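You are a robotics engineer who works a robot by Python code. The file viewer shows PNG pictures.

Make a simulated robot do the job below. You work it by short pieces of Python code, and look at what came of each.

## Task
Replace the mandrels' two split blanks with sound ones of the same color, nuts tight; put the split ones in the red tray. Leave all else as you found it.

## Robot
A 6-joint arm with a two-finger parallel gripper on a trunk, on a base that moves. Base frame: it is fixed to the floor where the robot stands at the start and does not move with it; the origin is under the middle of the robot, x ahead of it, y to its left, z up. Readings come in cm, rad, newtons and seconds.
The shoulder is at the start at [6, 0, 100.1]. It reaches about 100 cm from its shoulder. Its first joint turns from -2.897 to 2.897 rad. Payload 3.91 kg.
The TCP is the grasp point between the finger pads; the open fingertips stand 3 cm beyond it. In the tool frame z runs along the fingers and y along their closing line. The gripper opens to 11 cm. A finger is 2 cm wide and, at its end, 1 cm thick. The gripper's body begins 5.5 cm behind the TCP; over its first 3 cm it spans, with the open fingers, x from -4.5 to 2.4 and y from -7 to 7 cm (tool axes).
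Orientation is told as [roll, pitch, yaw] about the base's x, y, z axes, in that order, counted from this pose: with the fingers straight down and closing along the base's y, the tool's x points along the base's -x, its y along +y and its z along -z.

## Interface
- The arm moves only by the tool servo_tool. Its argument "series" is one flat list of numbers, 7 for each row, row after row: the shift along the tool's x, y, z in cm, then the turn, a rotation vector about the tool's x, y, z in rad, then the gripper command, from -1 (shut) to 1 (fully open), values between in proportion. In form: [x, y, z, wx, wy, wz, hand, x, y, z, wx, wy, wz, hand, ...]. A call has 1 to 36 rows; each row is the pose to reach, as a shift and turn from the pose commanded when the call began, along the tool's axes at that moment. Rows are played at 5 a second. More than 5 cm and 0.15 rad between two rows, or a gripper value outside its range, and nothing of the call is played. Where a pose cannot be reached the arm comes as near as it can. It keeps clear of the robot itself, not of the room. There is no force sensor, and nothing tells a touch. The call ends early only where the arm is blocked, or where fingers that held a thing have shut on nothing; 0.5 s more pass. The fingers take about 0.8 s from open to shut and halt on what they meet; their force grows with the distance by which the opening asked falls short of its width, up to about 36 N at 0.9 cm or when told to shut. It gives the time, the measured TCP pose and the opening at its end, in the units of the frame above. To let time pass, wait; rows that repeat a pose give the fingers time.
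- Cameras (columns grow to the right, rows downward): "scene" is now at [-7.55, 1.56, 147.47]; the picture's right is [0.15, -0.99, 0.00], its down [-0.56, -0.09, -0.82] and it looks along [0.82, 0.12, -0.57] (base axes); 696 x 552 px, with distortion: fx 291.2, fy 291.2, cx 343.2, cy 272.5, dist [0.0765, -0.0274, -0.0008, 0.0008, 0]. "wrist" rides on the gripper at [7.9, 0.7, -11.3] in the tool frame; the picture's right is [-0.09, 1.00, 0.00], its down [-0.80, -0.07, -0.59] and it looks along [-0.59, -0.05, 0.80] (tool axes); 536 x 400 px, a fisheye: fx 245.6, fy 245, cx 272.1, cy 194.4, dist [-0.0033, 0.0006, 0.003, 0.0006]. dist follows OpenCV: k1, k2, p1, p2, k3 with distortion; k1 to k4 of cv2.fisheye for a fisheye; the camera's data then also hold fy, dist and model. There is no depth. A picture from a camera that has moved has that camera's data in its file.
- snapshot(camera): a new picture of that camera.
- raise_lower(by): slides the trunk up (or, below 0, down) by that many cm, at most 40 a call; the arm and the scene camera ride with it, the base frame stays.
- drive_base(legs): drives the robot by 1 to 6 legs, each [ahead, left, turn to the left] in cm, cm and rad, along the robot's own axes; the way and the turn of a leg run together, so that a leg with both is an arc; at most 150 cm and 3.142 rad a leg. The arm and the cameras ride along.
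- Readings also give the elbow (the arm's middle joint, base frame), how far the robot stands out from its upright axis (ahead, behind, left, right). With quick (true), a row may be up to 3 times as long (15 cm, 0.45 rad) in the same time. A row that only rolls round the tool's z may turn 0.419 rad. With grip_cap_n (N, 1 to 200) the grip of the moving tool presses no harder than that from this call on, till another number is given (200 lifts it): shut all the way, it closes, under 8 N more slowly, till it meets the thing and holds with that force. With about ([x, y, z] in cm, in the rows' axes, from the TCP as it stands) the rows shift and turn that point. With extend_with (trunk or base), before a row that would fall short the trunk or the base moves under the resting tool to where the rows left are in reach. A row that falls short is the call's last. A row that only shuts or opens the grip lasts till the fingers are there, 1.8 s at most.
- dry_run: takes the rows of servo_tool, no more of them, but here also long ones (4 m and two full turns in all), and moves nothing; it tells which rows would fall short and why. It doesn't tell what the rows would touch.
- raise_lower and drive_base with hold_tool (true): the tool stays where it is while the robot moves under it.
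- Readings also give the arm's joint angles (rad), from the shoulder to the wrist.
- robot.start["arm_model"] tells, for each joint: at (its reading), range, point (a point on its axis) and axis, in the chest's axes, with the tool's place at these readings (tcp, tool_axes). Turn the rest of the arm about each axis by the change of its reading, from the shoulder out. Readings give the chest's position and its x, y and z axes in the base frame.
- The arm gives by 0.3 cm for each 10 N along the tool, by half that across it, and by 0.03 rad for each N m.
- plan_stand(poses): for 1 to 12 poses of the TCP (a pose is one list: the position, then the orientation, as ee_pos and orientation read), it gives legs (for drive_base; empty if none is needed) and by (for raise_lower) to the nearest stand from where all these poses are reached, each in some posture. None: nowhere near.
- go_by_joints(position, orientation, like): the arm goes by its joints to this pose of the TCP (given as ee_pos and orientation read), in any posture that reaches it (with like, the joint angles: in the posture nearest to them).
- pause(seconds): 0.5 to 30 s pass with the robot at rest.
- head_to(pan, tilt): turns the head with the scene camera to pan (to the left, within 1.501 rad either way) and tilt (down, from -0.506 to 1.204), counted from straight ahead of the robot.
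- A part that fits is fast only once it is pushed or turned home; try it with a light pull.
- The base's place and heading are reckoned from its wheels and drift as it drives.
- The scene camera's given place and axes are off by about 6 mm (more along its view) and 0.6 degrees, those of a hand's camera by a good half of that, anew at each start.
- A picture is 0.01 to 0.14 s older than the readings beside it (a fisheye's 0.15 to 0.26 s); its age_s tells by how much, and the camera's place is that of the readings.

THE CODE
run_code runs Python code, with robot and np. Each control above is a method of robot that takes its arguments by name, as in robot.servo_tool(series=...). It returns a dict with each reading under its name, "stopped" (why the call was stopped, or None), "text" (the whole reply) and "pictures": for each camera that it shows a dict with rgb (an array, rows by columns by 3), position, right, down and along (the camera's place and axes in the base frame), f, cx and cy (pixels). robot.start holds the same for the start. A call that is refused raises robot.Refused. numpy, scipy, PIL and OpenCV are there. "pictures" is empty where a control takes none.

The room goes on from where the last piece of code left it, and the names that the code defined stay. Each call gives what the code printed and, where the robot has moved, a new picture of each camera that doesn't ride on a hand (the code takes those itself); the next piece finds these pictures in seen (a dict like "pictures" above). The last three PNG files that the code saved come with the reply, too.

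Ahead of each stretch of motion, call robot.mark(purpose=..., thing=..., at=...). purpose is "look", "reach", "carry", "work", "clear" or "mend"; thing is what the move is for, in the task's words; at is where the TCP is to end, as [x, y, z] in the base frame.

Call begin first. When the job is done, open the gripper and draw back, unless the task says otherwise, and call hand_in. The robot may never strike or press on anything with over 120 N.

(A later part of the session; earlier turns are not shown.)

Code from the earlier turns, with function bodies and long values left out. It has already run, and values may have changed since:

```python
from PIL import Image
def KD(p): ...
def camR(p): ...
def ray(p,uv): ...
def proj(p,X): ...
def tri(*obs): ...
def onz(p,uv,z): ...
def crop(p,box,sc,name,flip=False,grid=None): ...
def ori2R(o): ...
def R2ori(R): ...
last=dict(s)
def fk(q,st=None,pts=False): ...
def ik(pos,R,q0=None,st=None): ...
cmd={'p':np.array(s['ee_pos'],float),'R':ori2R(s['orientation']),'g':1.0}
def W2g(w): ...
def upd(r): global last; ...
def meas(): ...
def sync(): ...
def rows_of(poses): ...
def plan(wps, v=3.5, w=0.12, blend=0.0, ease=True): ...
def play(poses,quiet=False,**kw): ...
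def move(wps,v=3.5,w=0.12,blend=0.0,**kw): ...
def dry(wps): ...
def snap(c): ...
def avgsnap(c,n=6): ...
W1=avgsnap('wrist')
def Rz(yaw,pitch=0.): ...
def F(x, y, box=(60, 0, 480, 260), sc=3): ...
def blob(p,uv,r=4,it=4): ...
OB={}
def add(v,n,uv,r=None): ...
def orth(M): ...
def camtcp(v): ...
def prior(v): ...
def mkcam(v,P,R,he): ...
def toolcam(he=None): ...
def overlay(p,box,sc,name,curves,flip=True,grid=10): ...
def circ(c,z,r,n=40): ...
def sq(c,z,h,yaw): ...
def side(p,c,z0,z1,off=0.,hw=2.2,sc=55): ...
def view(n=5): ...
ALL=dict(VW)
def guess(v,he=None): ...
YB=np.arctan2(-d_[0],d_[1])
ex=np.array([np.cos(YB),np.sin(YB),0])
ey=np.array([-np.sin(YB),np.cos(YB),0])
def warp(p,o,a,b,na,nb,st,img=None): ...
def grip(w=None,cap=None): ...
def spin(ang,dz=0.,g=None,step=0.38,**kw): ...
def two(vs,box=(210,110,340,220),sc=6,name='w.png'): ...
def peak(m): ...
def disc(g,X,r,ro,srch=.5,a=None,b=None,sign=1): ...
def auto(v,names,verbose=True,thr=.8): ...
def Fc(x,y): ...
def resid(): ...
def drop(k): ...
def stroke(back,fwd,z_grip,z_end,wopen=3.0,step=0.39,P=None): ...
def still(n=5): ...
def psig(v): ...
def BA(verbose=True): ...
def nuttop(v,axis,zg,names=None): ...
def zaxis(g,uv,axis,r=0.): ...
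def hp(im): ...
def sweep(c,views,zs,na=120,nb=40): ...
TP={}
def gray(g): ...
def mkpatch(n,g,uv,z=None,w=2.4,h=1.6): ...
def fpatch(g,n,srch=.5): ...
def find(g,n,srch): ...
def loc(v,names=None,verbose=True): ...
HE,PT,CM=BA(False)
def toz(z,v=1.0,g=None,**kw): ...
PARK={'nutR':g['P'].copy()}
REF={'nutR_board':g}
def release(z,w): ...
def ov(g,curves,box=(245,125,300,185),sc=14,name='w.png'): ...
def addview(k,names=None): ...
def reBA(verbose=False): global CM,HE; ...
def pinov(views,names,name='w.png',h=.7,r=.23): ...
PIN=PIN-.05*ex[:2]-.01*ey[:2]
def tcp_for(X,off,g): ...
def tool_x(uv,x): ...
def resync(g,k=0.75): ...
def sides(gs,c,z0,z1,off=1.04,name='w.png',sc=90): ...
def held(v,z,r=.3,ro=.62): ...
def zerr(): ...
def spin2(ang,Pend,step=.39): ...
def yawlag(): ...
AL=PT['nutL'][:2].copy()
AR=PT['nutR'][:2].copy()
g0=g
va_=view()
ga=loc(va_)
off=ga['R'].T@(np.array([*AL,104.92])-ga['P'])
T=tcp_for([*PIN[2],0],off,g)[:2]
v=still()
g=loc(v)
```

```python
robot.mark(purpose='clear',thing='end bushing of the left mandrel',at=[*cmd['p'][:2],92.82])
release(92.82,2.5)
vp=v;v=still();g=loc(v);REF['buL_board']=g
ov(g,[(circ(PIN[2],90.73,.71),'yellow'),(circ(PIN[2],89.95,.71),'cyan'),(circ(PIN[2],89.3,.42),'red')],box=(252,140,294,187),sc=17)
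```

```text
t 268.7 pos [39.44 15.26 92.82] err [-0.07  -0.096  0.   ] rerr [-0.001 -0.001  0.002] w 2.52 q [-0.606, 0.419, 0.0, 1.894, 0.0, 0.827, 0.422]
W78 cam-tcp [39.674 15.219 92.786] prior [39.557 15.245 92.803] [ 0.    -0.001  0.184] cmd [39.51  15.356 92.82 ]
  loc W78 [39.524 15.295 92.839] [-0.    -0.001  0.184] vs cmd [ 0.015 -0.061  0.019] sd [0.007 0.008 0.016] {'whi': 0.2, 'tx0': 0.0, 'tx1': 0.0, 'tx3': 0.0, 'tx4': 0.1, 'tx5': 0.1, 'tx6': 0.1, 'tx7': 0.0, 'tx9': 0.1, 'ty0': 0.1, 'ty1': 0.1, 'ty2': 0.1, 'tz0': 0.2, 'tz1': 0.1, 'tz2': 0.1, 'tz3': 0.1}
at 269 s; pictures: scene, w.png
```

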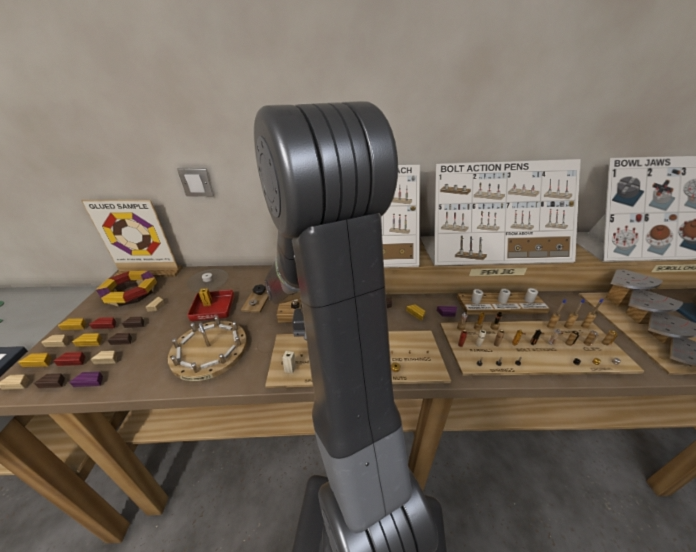

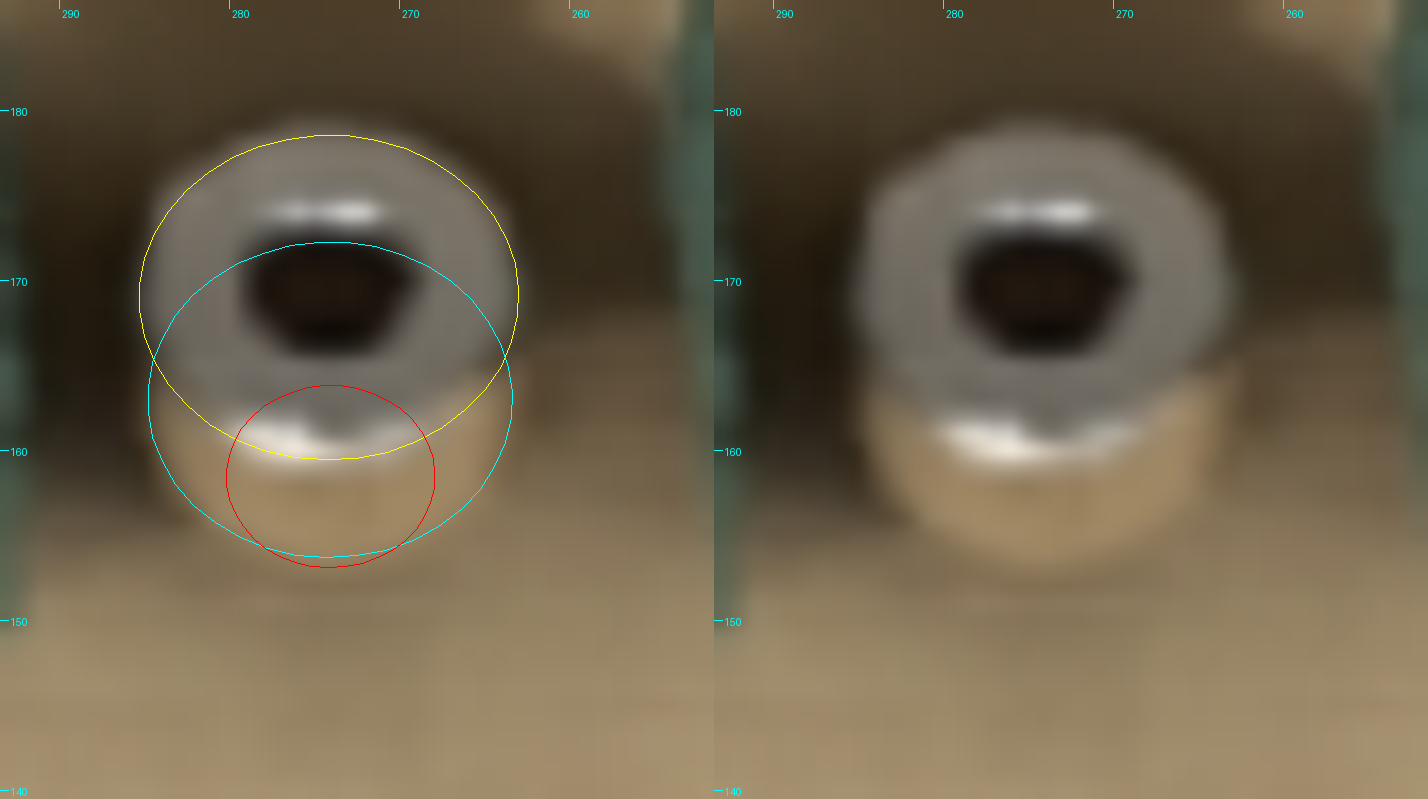

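```python
tc=toolcam();print(proj(tc,(0,0,2.4)),onz(tc,(272.7,167.5),2.4))
robot.mark(purpose='reach',thing='purple blank of the left mandrel',at=[*AL,106.4])
move([((*cmd['p'][:2],101),None,None,2.5),((48,21.5,113.3),None,None),((*AL,113.7),None,W2g(3.4)),((*AL,109.0),None,None,2)],v=4.3,blend=1.5)
v=still();g=loc(v);g0=g;REF['pur_top']=g
resync(g)
move([((*AL,106.4),None,W2g(3.1))],v=1.5)
grip()
va_=view();ga=loc(va_);REF['pur_rod']=ga
assert 1.95<last['width']<2.2
PU=PIN[2]+5.5*ex[:2]+1.5*ey[:2]
zpl=89.3+ga['P'][2]-100.43
robot.mark(purpose='carry',thing='purple blank of the left mandrel',at=[*PU,zpl])
cmd['p'][2]=ga['P'][2]
move([((*AL,117),None,None,2.0),((47.5,20,116),None,None),((*PU,108),None,None),((*PU,zpl+.9),None,None,3)],v=4,blend=1.2)
v=still();g=loc(v)
resync(g);toz(zpl-.1,.7)
v=still();g=loc(v);PARK['pur']=g['P'].copy();REF['pur_board']=g
two([g0,va_,v],box=(235,100,310,220),sc=7)
```

```text
[272.614 166.504] [-0.075 -0.001  2.4  ]
t 272.8 pos [ 54.47  26.16 108.96] err [-0.132  0.067 -0.04 ] rerr [-0.003  0.     0.003] w 3.31 q [-0.613, 0.581, 0.0, 1.108, -0.002, 1.452, 0.429]
W79 cam-tcp [ 54.737  26.064 108.982] prior [ 54.603  26.112 108.971] [-0.003  0.001  0.185] cmd [ 54.602  26.093 109.   ]
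  loc W79 [ 54.592  26.116 108.923] [-0.003  0.002  0.184] vs cmd [-0.01   0.023 -0.077] sd [0.02  0.018 0.018] {'nutM': 0.1, 'nutS': 0.1, 'scFR': 0.2, 'scBL': 0.1, 'scFL': 0.1, 'ty0': 0.3}
t 274.6 pos [ 54.53  25.96 106.4 ] err [-0.072 -0.133  0.   ] rerr [-0.005  0.     0.003] w 3.31 q [-0.609, 0.597, 0.0, 1.157, -0.002, 1.389, 0.428]
t 275.6 pos [ 54.56  25.99 106.4 ] err [-0.042 -0.103  0.   ] rerr [ 0.004 -0.     0.002] w 2.04 q [-0.607, 0.595, 0.0, 1.157, 0.003, 1.386, 0.424]
W80 cam-tcp [ 54.783  26.004 106.334] prior [ 54.672  25.997 106.367] [0.004 0.001 0.184] cmd [ 54.602  26.093 106.4  ]
  loc W80 [ 54.609  25.975 106.402] [ 0.002 -0.004  0.185] vs cmd [ 0.006 -0.118  0.002] sd [0.023 0.02  0.016] {'nutM': 0.1, 'nutS': 0.2, 'scFR': 0.2, 'scBL': 0.1, 'scFL': 0.1}
t 279.0 pos [44.66 17.71 96.32] err [-0.024 -0.158  0.148] rerr [0.003 0.002 0.002] w 2.05 q [-0.581, 0.461, 0.0, 1.693, 0.003, 0.986, 0.396]
W81 cam-tcp [44.843 17.699 96.309] prior [44.752 17.699 96.335] [0.003 0.002 0.185] cmd [44.684 17.868 96.172]
  loc W81 [44.713 17.737 96.297] [0.003 0.002 0.184] vs cmd [ 0.029 -0.131  0.125] sd [0.017 0.015 0.032] {'tx3': 0.0, 'tx4': 0.1, 'tx5': 0.1, 'tx6': 0.1, 'tx7': 0.1, 'ty0': 0.1, 'ty1': 0.0, 'ty2': 0.1, 'tz0': 0.1, 'tz1': 0.0}
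t 280.7 pos [44.73 17.78 95.16] err [ 0.024  0.01  -0.012] rerr [0.004 0.002 0.002] w 2.05 q [-0.581, 0.478, 0.0, 1.705, 0.003, 0.958, 0.396]
W82 cam-tcp [44.835 17.687 95.255] prior [44.782 17.734 95.208] [0.004 0.001 0.184] cmd [44.706 17.77  95.172]
  loc W82 [44.719 17.766 95.21 ] [0.003 0.001 0.184] vs cmd [ 0.013 -0.004  0.039] sd [0.015 0.014 0.03 ] {'tx3': 0.0, 'tx4': 0.1, 'tx5': 0.1, 'tx6': 0.1, 'tx7': 0.1, 'ty0': 0.1, 'ty1': 0.0, 'ty2': 0.1, 'tz0': 0.1, 'tz1': 0.0}
at 281 s; pictures: scene, w.png
```

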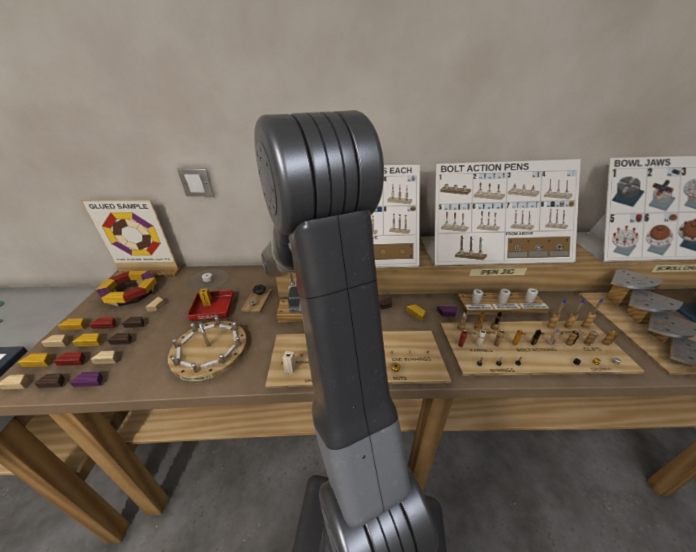

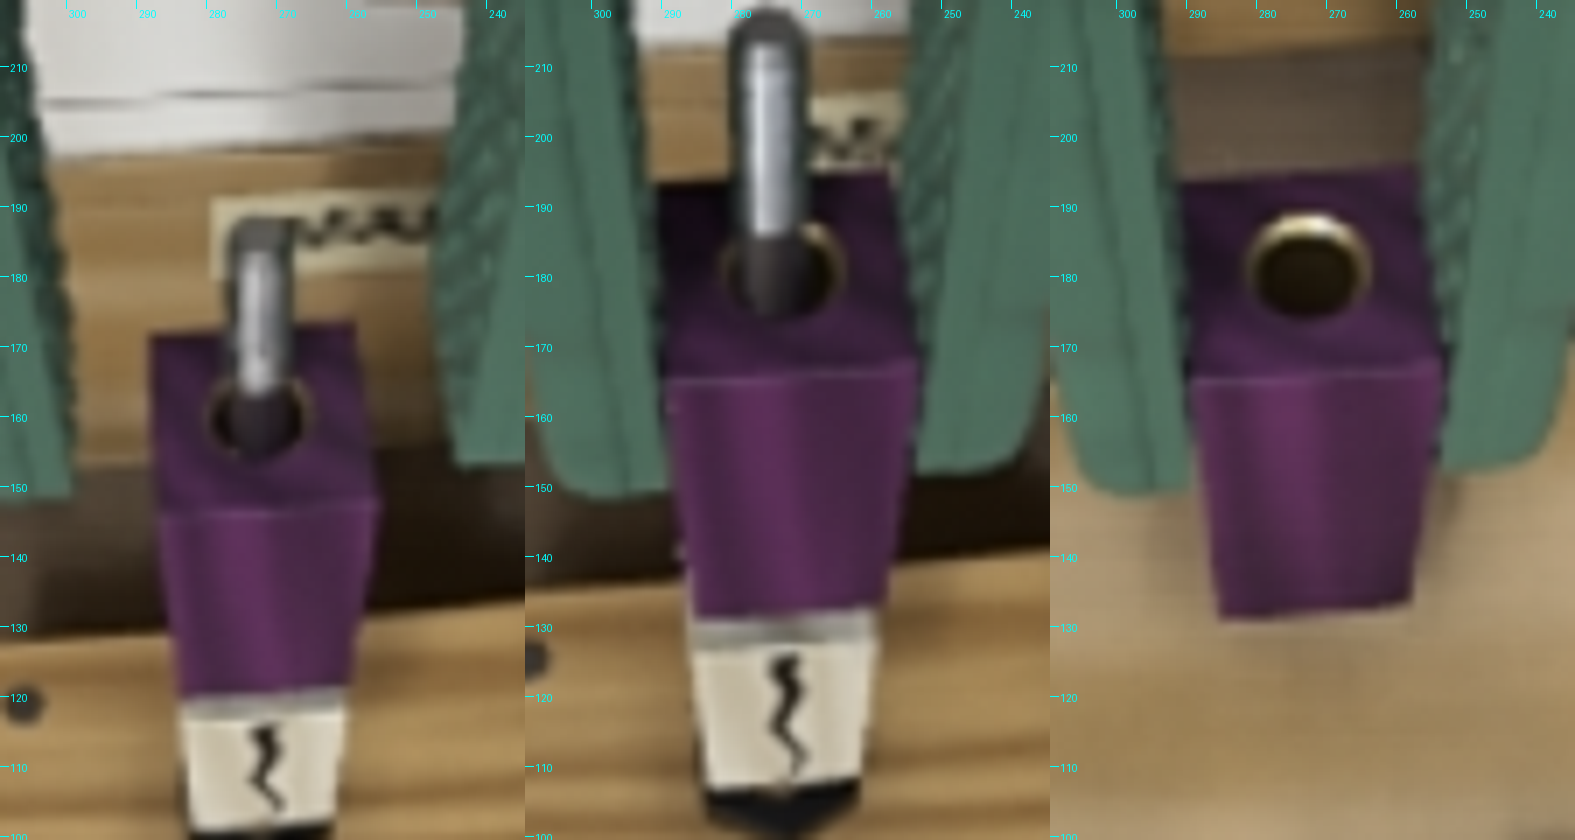

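```python
tc=toolcam()
ims=[]
for vv,w_ in((W1,11.0),(ALL['W79'],3.31)):
    t=dict(tc);t['rgb']=vv['rgb'];row=[]
    for sg in(1,-1):
        u=proj(tc,(0,sg*(w_/2+.3),2.3)).round().astype(int);box=(u[0]-28,u[1]-25,u[0]+28,u[1]+25)
        overlay(t,box,11,'/tmp/t.bmp',[(proj(tc,[(-1,sg*w_/2,0),(-1,sg*w_/2,3),(1,sg*w_/2,3),(1,sg*w_/2,0)]),'red'),(proj(tc,[(1,sg*w_/2,3),(1,sg*(w_/2+1),3)]),'red')]);row.append(np.array(Image.open('/tmp/t.bmp')))
    ims.append(np.hstack(row))
Image.fromarray(np.vstack(ims)).save('w.png')
t=dict(tc);t['rgb']=ALL['W79']['rgb']
overlay(t,(100,130,460,300),4,'w2.png',[(proj(tc,[(2.4,y,-5.5) for y in np.linspace(-7,7,30)]),'red'),(proj(tc,[(2.4,y,-8.5) for y in np.linspace(-7,7,30)]),'yellow')],grid=20)
sides([loc(ALL['W36'],['nutM','nutL','scBR','scFR','scFL'],False),loc(ALL['W37'],['nutM','nutL','scBR','scFR','scFL'],False),CM['W61'],loc(ALL['W79'],verbose=False)],AR,96,106,off=.7,name='w3.png')
```

```text
at 281 s; pictures: w.png, w2.png, w3.png
```

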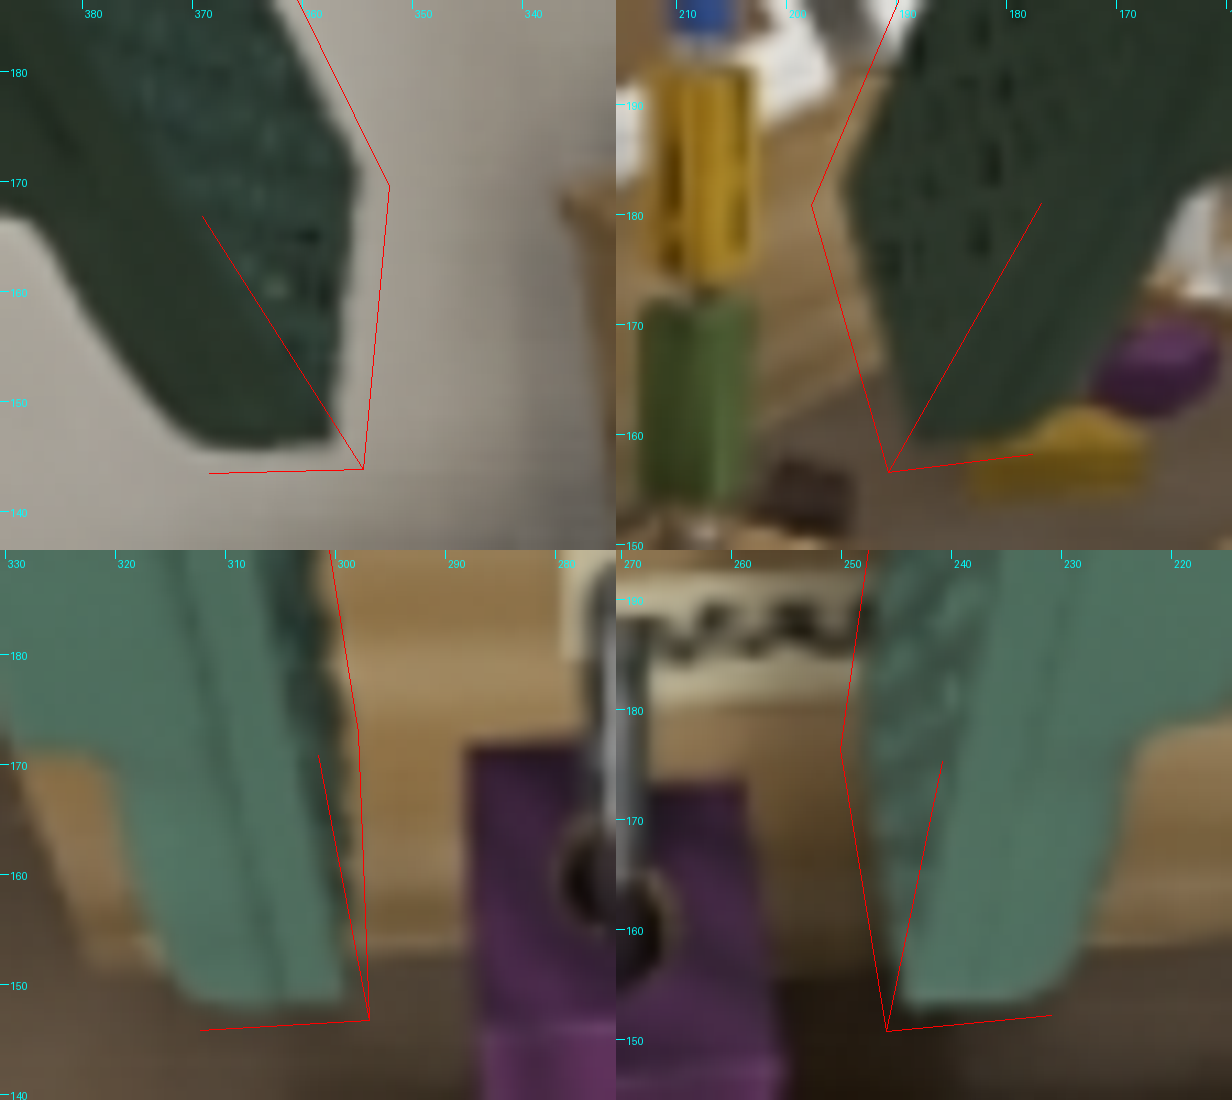

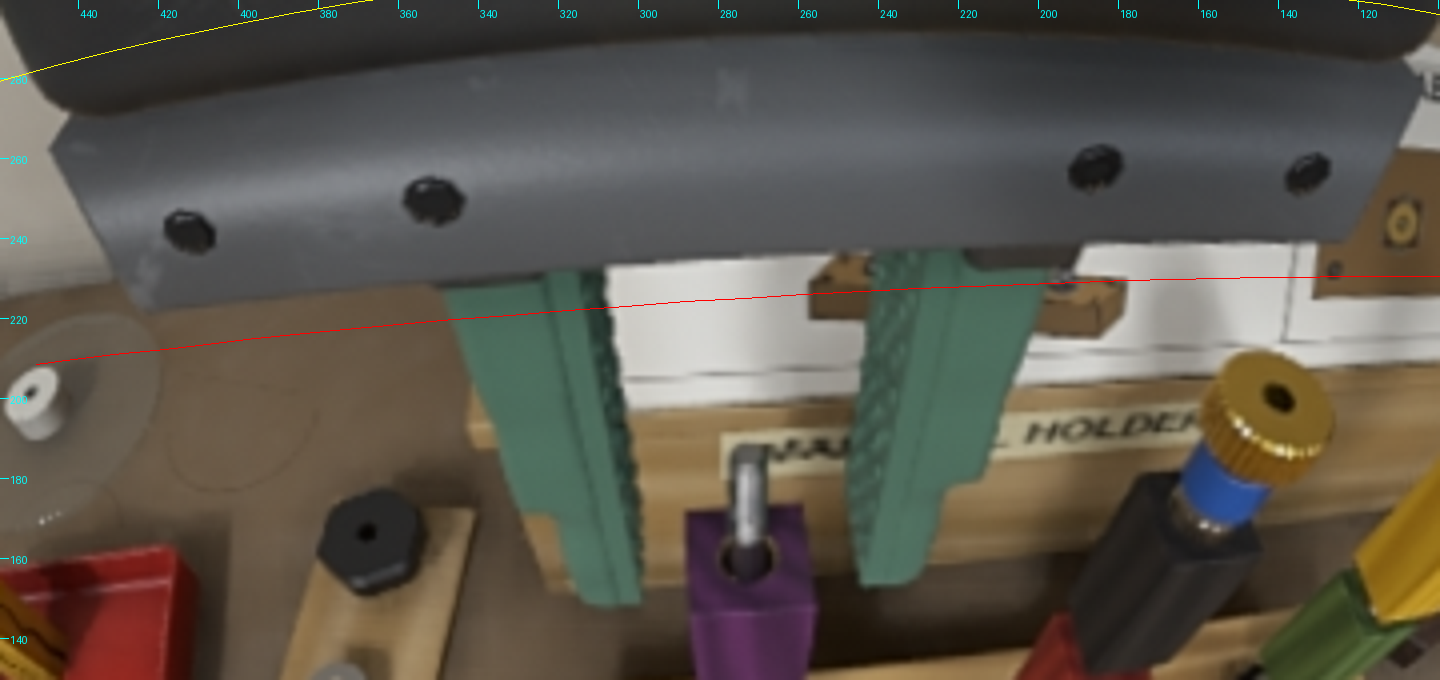

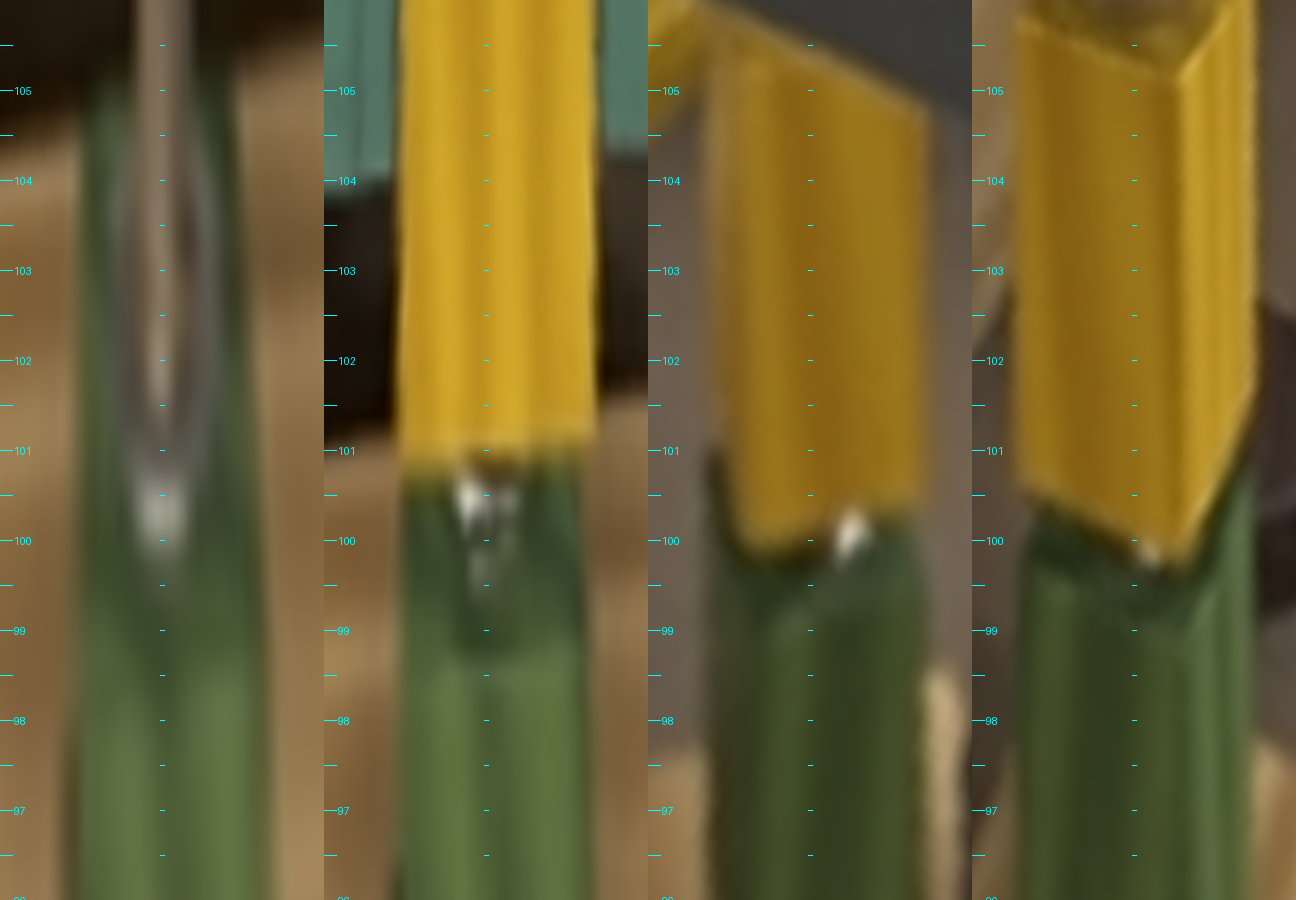

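```python
def prior(v):
    a,Ra=camtcp(v);R=orth(Ra+v['Rt'])
    return (a+v['tcp'])/2+.25*R[:,2]+[0,0,.25],R
robot.mark(purpose='clear',thing='purple blank of the left mandrel',at=list(g['P']))
grip(3.3)
robot.mark(purpose='reach',thing='center bushing of the left mandrel',at=[*AL,103.25])
move([((*cmd['p'][:2],103),None,None,2.5),((49,21.5,113.5),None,None),((*AL,114.2),None,W2g(2.4)),((*AL,105),None,None,2)],v=4,blend=1.3)
v=still();g=loc(v);REF['cb_top']=g
ov(g,[(circ(AL,101.1,.42),'red'),(circ(AL,100.43,.7),'yellow'),(sq(AL,99.65,1.04,YB),'cyan')],box=(250,130,296,180),sc=16)
print('rod top',proj(g,[*AL,108.6]))
crop(v,(180,100,370,260),6,'w2.png',flip=True,grid=10)
```

```text
t 282.2 pos [44.67 17.57 95.01] err [-0.036 -0.2   -0.162] rerr [0.003 0.002 0.001] w 3.34 q [-0.581, 0.478, 0.0, 1.705, 0.003, 0.956, 0.396]
t 285.3 pos [ 54.71  26.07 105.02] err [ 0.108 -0.023  0.02 ] rerr [ 0.001  0.001 -0.   ] w 2.41 q [-0.611, 0.611, 0.0, 1.176, 0.0, 1.356, 0.428]
W83 cam-tcp [ 54.849  26.086 105.004] prior [ 54.78   26.073 105.022] [0.    0.001 0.183] cmd [ 54.602  26.093 105.   ]
  loc W83 [ 54.671  26.102 104.989] [0.001 0.002 0.183] vs cmd [ 0.068  0.009 -0.011] sd [0.029 0.027 0.037] {'scFR': 0.0, 'scBL': 0.1, 'scFL': 0.0}
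rod top [272.492 233.224]
at 286 s; pictures: scene, w.png, w2.png
```

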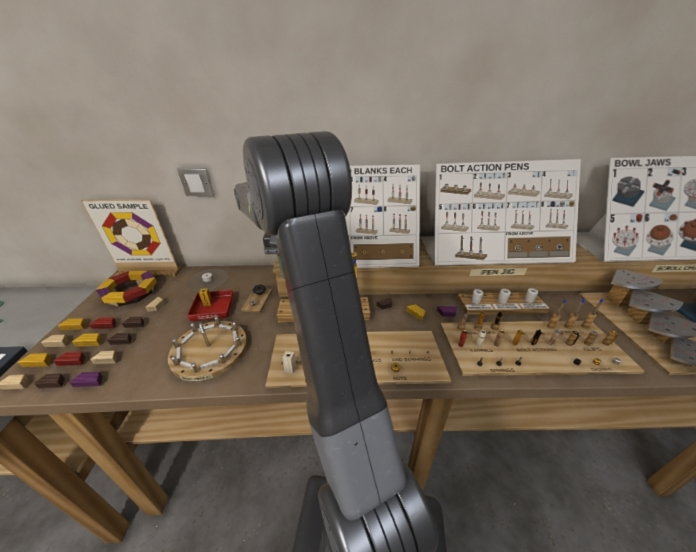

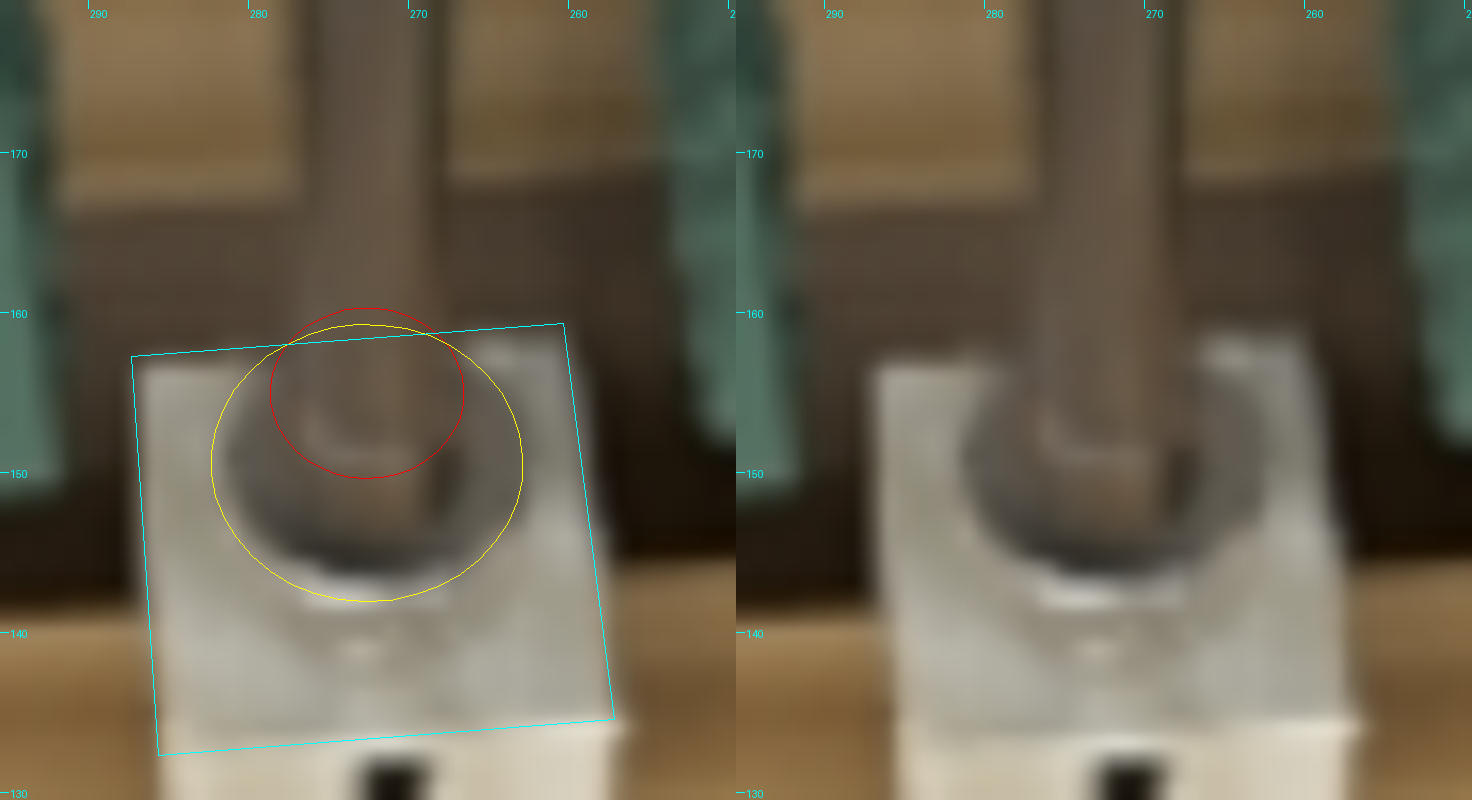

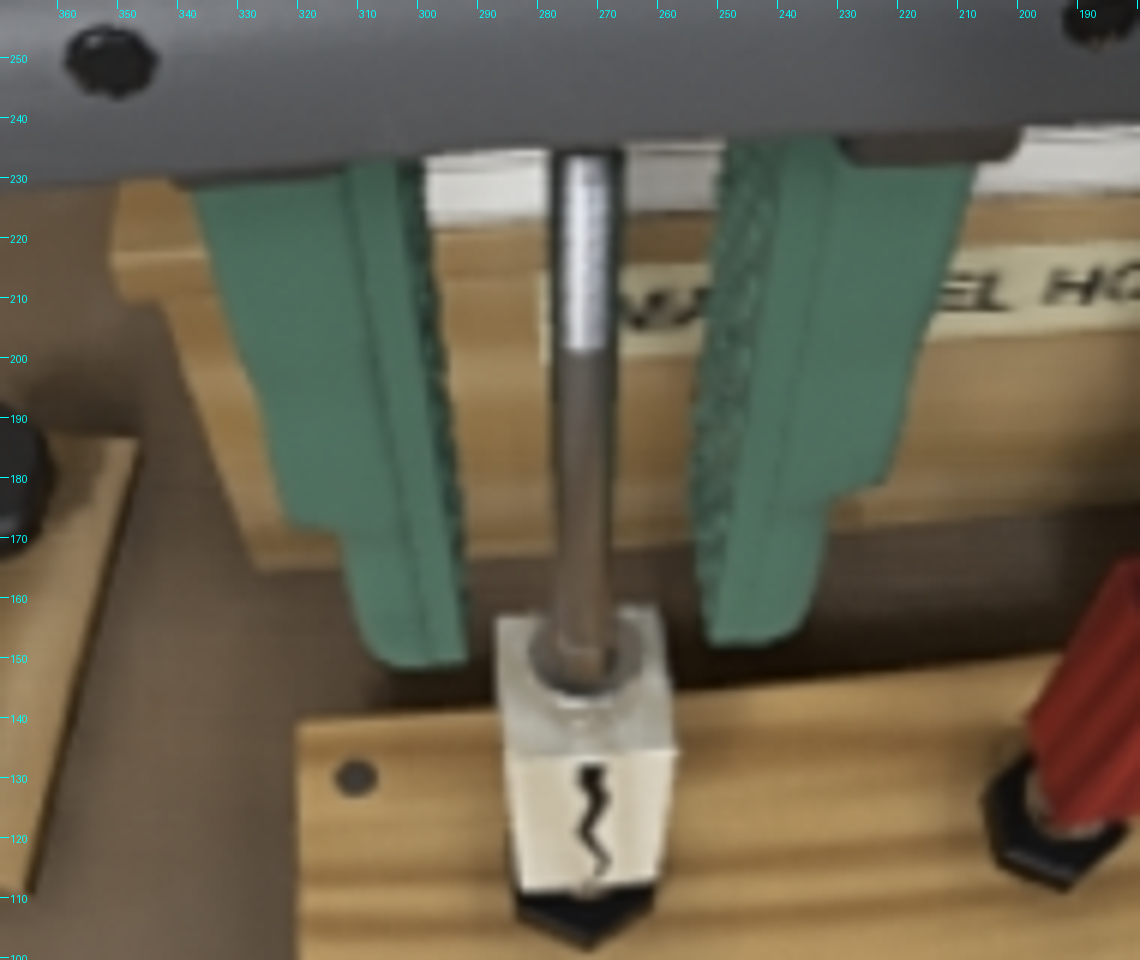

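```python
resync(g)
move([((AL[0],AL[1]-.02,103.27),None,W2g(1.9))],v=.8)
v0=still();g0=loc(v0)
assert abs(g0['P'][2]-103.27)<.13
grip(cap=13)
va_=still();ga=loc(va_);REF['cb_rod']=ga
two([v0,va_],box=(235,125,310,240),sc=8)
```

```text
t 287.2 pos [ 54.5   26.08 103.26] err [-0.102  0.007 -0.01 ] rerr [-0.002  0.005  0.001] w 1.82 q [-0.611, 0.625, 0.0, 1.206, 0.0, 1.314, 0.428]
W84 cam-tcp [ 54.494  26.114 103.182] prior [ 54.496  26.097 103.226] [-0.001  0.004  0.183] cmd [ 54.602  26.073 103.27 ]
  loc W84 [ 54.56   26.029 103.187] [-0.001  0.003  0.183] vs cmd [-0.043 -0.044 -0.083] sd [0.025 0.026 0.036] {'scFR': 0.1, 'scBL': 0.0, 'scFL': 0.1}
t 289.2 pos [ 54.52  26.1  103.3 ] err [-0.082  0.027  0.03 ] rerr [ 0.    -0.002  0.001] w 0.74 q [-0.611, 0.621, 0.0, 1.21, 0.0, 1.307, 0.428]
W85 cam-tcp [ 54.612  26.023 103.149] prior [ 54.561  26.062 103.225] [ 0.001 -0.001  0.184] cmd [ 54.602  26.073 103.27 ]
  loc W85 [ 54.583  26.039 103.202] [ 0.001 -0.001  0.184] vs cmd [-0.019 -0.034 -0.068] sd [0.024 0.026 0.035] {'scFR': 0.1, 'scBL': 0.1, 'scFL': 0.2}
at 290 s; pictures: scene, w.png
```

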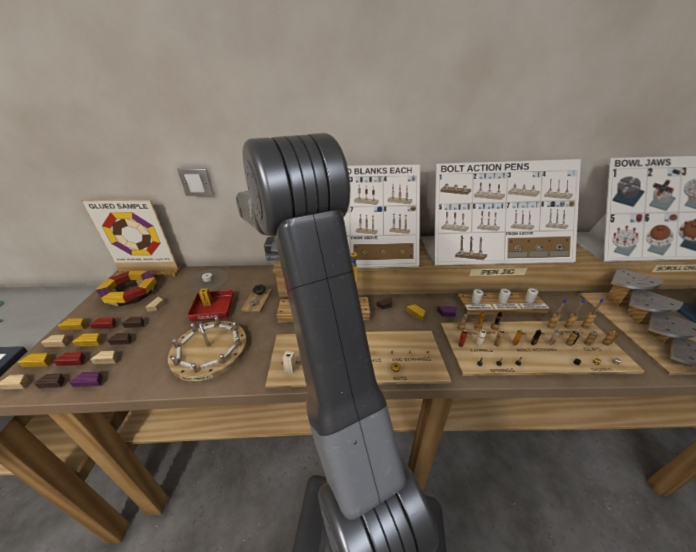

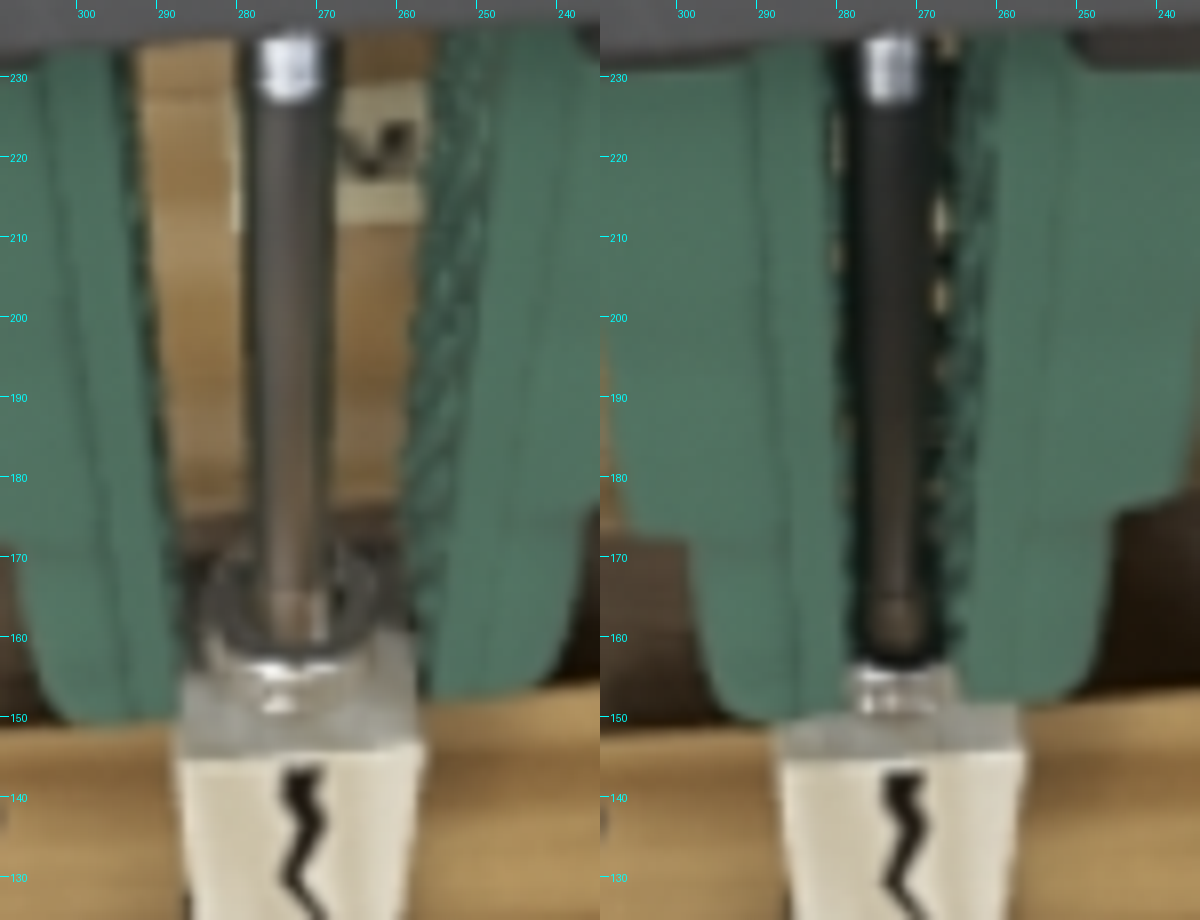

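```python
robot.mark(purpose='carry',thing='center bushing of the left mandrel',at=[*PIN[4],93.5])
P0=cmd['p'].copy()
move([((*P0[:2],105),None,None,.9),((*P0[:2],115),None,None,1.7)],blend=1.2)
v1=view();g1=loc(v1);print(last['width'])
assert last['width']>.65
move([((46,15,113),None,None),((*PIN[4],103),None,None),((*PIN[4],95.7),None,None,2.5)],v=4,blend=1.3)
v=still();g=loc(v)
two([va_,v1,v],box=(248,125,298,190),sc=10)
pinov([g],[3,4,5],name='w2.png',h=.8,r=.25)
```

```text
t 292.0 pos [ 54.43  26.1  114.87] err [-0.172  0.027 -0.13 ] rerr [ 0.    -0.002  0.001] w 0.74 q [-0.611, 0.552, 0.0, 0.984, 0.0, 1.602, 0.428]
W86 cam-tcp [ 54.627  26.016 114.897] prior [ 54.529  26.058 114.884] [ 0.    -0.002  0.182] cmd [ 54.602  26.073 115.   ]
  loc W86 [ 54.524  26.037 114.795] [ 0.    -0.002  0.183] vs cmd [-0.078 -0.036 -0.205] sd [0.033 0.028 0.03 ] {'nutM': 0.1, 'nutS': 0.1, 'scFR': 0.2, 'scBL': 0.1, 'scFL': 0.2, 'ty2': 0.2}
0.74
t 295.4 pos [41.27  6.47 95.63] err [ 0.042  0.121 -0.07 ] rerr [ 0.    -0.001  0.001] w 0.74 q [-0.361, 0.346, 0.0, 1.888, 0.002, 0.906, 0.178]
W87 cam-tcp [41.493  6.407 95.469] prior [41.377  6.439 95.555] [ 0.001 -0.001  0.184] cmd [41.228  6.349 95.7  ]
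  loc W87 [41.286  6.454 95.541] [ 0.001 -0.001  0.183] vs cmd [ 0.058  0.106 -0.159] sd [0.011 0.013 0.012] {'whi': 0.0, 'tx0': 0.0, 'tx1': 0.0, 'tx3': 0.0, 'tx4': 0.1, 'tx5': 0.0, 'tx6': 0.1, 'tx7': 0.0, 'tx8': 0.0, 'tx9': 0.0, 'ty0': 0.1, 'ty1': 0.0, 'ty2': 0.0, 'tz0': 0.1, 'tz1': 0.0, 'tz2': 0.0, 'tz3': 0.1}
at 296 s; pictures: scene, w.png, w2.png
```

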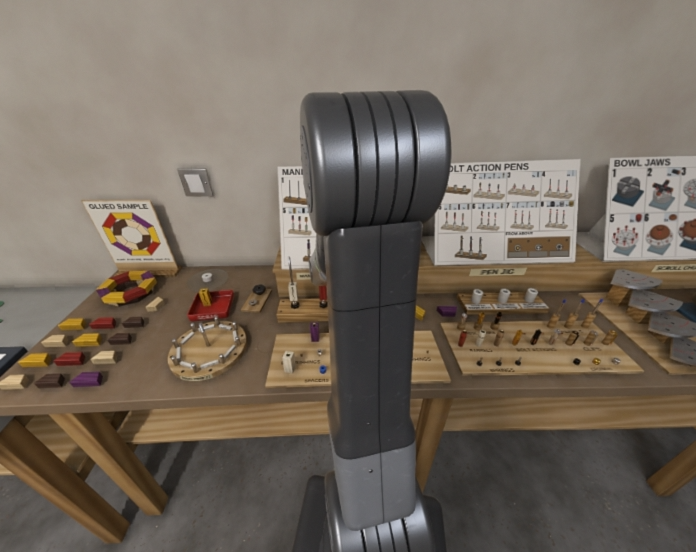

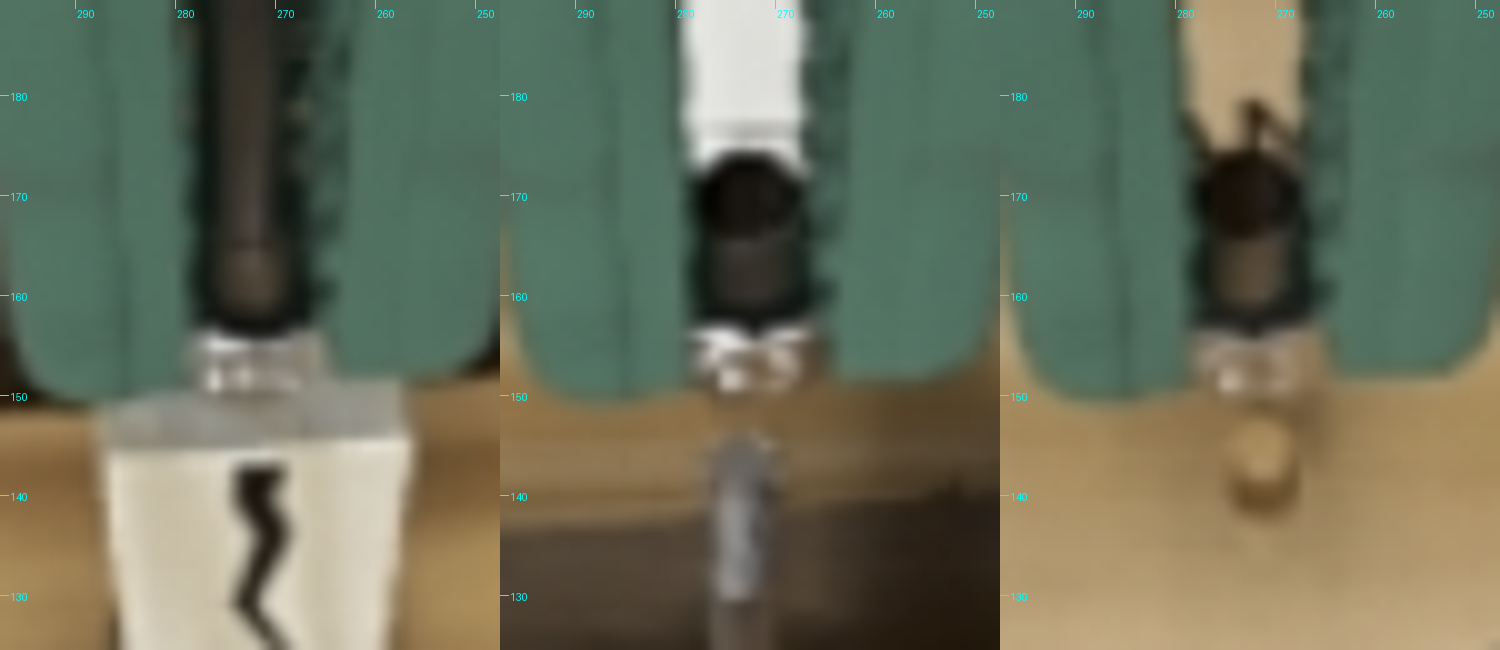

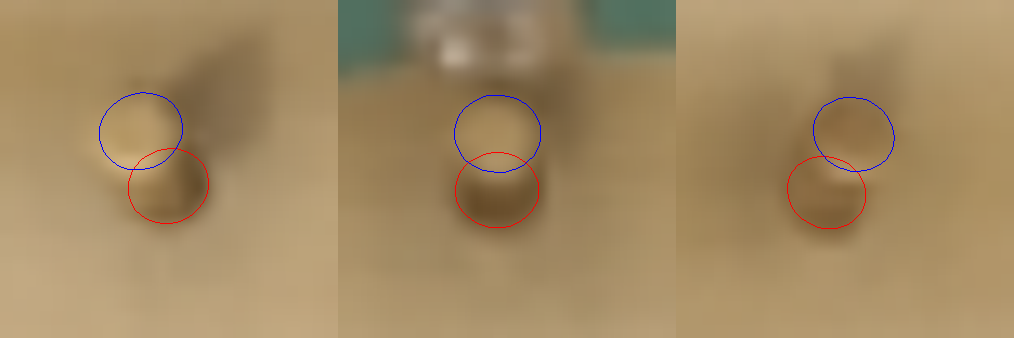

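```python
PIN[4]-=.02*ex[:2]
print(onz(tc,(272.7,169.7),2.1),ga['R'].T@(np.array([*AL,99.0])-ga['P']))
off=np.array([-.04,0.0,4.2]);offC=off.copy()
resync(g,.9);T=tcp_for([*PIN[4],0],off,g)[:2]
move([((*T,94.5),None,None)],v=.6)
v=still();g=loc(v);e=(g['P']+g['R']@off)[:2]-PIN[4];print('miss',e)
```

```text
[-0.061  0.     2.1  ] [-0.025  0.044  4.202]
t 297.0 pos [41.12  6.3  94.58] err [-0.048 -0.032  0.08 ] rerr [ 0.002 -0.001  0.001] w 0.74 q [-0.361, 0.361, 0.0, 1.906, 0.002, 0.874, 0.178]
W88 cam-tcp [41.149  6.302 94.674] prior [41.135  6.306 94.632] [ 0.001 -0.001  0.183] cmd [41.168  6.332 94.5  ]
  loc W88 [41.115  6.365 94.608] [ 0.001 -0.001  0.183] vs cmd [-0.053  0.033  0.108] sd [0.01  0.011 0.012] {'whi': 0.1, 'tx0': 0.0, 'tx1': 0.0, 'tx3': 0.0, 'tx4': 0.1, 'tx5': 0.0, 'tx6': 0.1, 'tx7': 0.0, 'tx8': 0.0, 'tx9': 0.1, 'ty0': 0.1, 'ty1': 0.0, 'ty2': 0.1, 'tz0': 0.0, 'tz1': 0.0, 'tz2': 0.0, 'tz3': 0.1}
miss [-0.052  0.032]
at 298 s; pictures: scene
```

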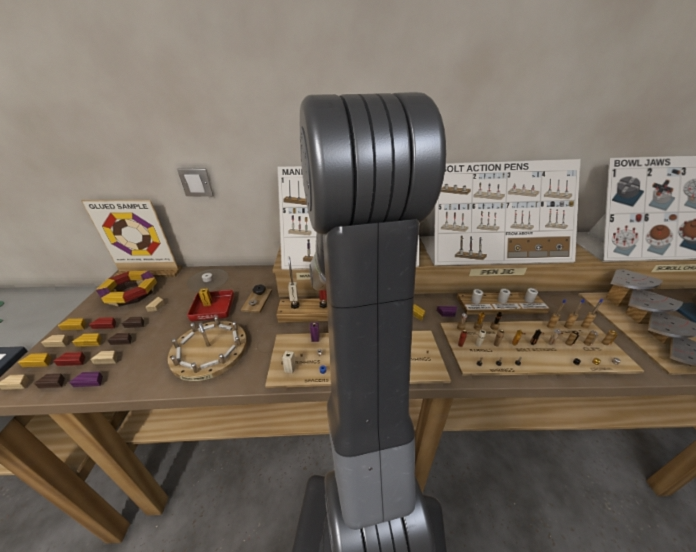

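```python
resync(g,1.0);T=tcp_for([*PIN[4],0],off,g)[:2]
play([(np.array([*T,z]),cmd['R'],-1.) for z in (94.45,94.25,94.05)])
vp=v;v=still();g=loc(v);e=(g['P']+g['R']@off)[:2]-PIN[4];print('miss',e)
two([vp,v],box=(248,125,298,190),sc=10)
```

```text
t 298.6 pos [41.07  6.28 93.97] err [-0.097 -0.054 -0.08 ] rerr [ 0.    -0.001  0.001] w 0.74 q [-0.36, 0.374, 0.0, 1.911, 0.002, 0.855, 0.176]
W89 cam-tcp [41.219  6.259 93.953] prior [41.145  6.275 93.967] [ 0.001 -0.001  0.184] cmd [41.167  6.334 94.05 ]
  loc W89 [41.129  6.319 93.984] [ 0.001 -0.001  0.183] vs cmd [-0.037 -0.015 -0.066] sd [0.009 0.011 0.011] {'whi': 0.0, 'tx0': 0.0, 'tx1': 0.0, 'tx3': 0.0, 'tx4': 0.1, 'tx5': 0.0, 'tx6': 0.0, 'tx7': 0.0, 'tx8': 0.0, 'tx9': 0.0, 'ty0': 0.1, 'ty1': 0.0, 'ty2': 0.0, 'tz0': 0.1, 'tz1': 0.0, 'tz2': 0.0, 'tz3': 0.1}
miss [-0.037 -0.015]
at 299 s; pictures: scene, w.png
```

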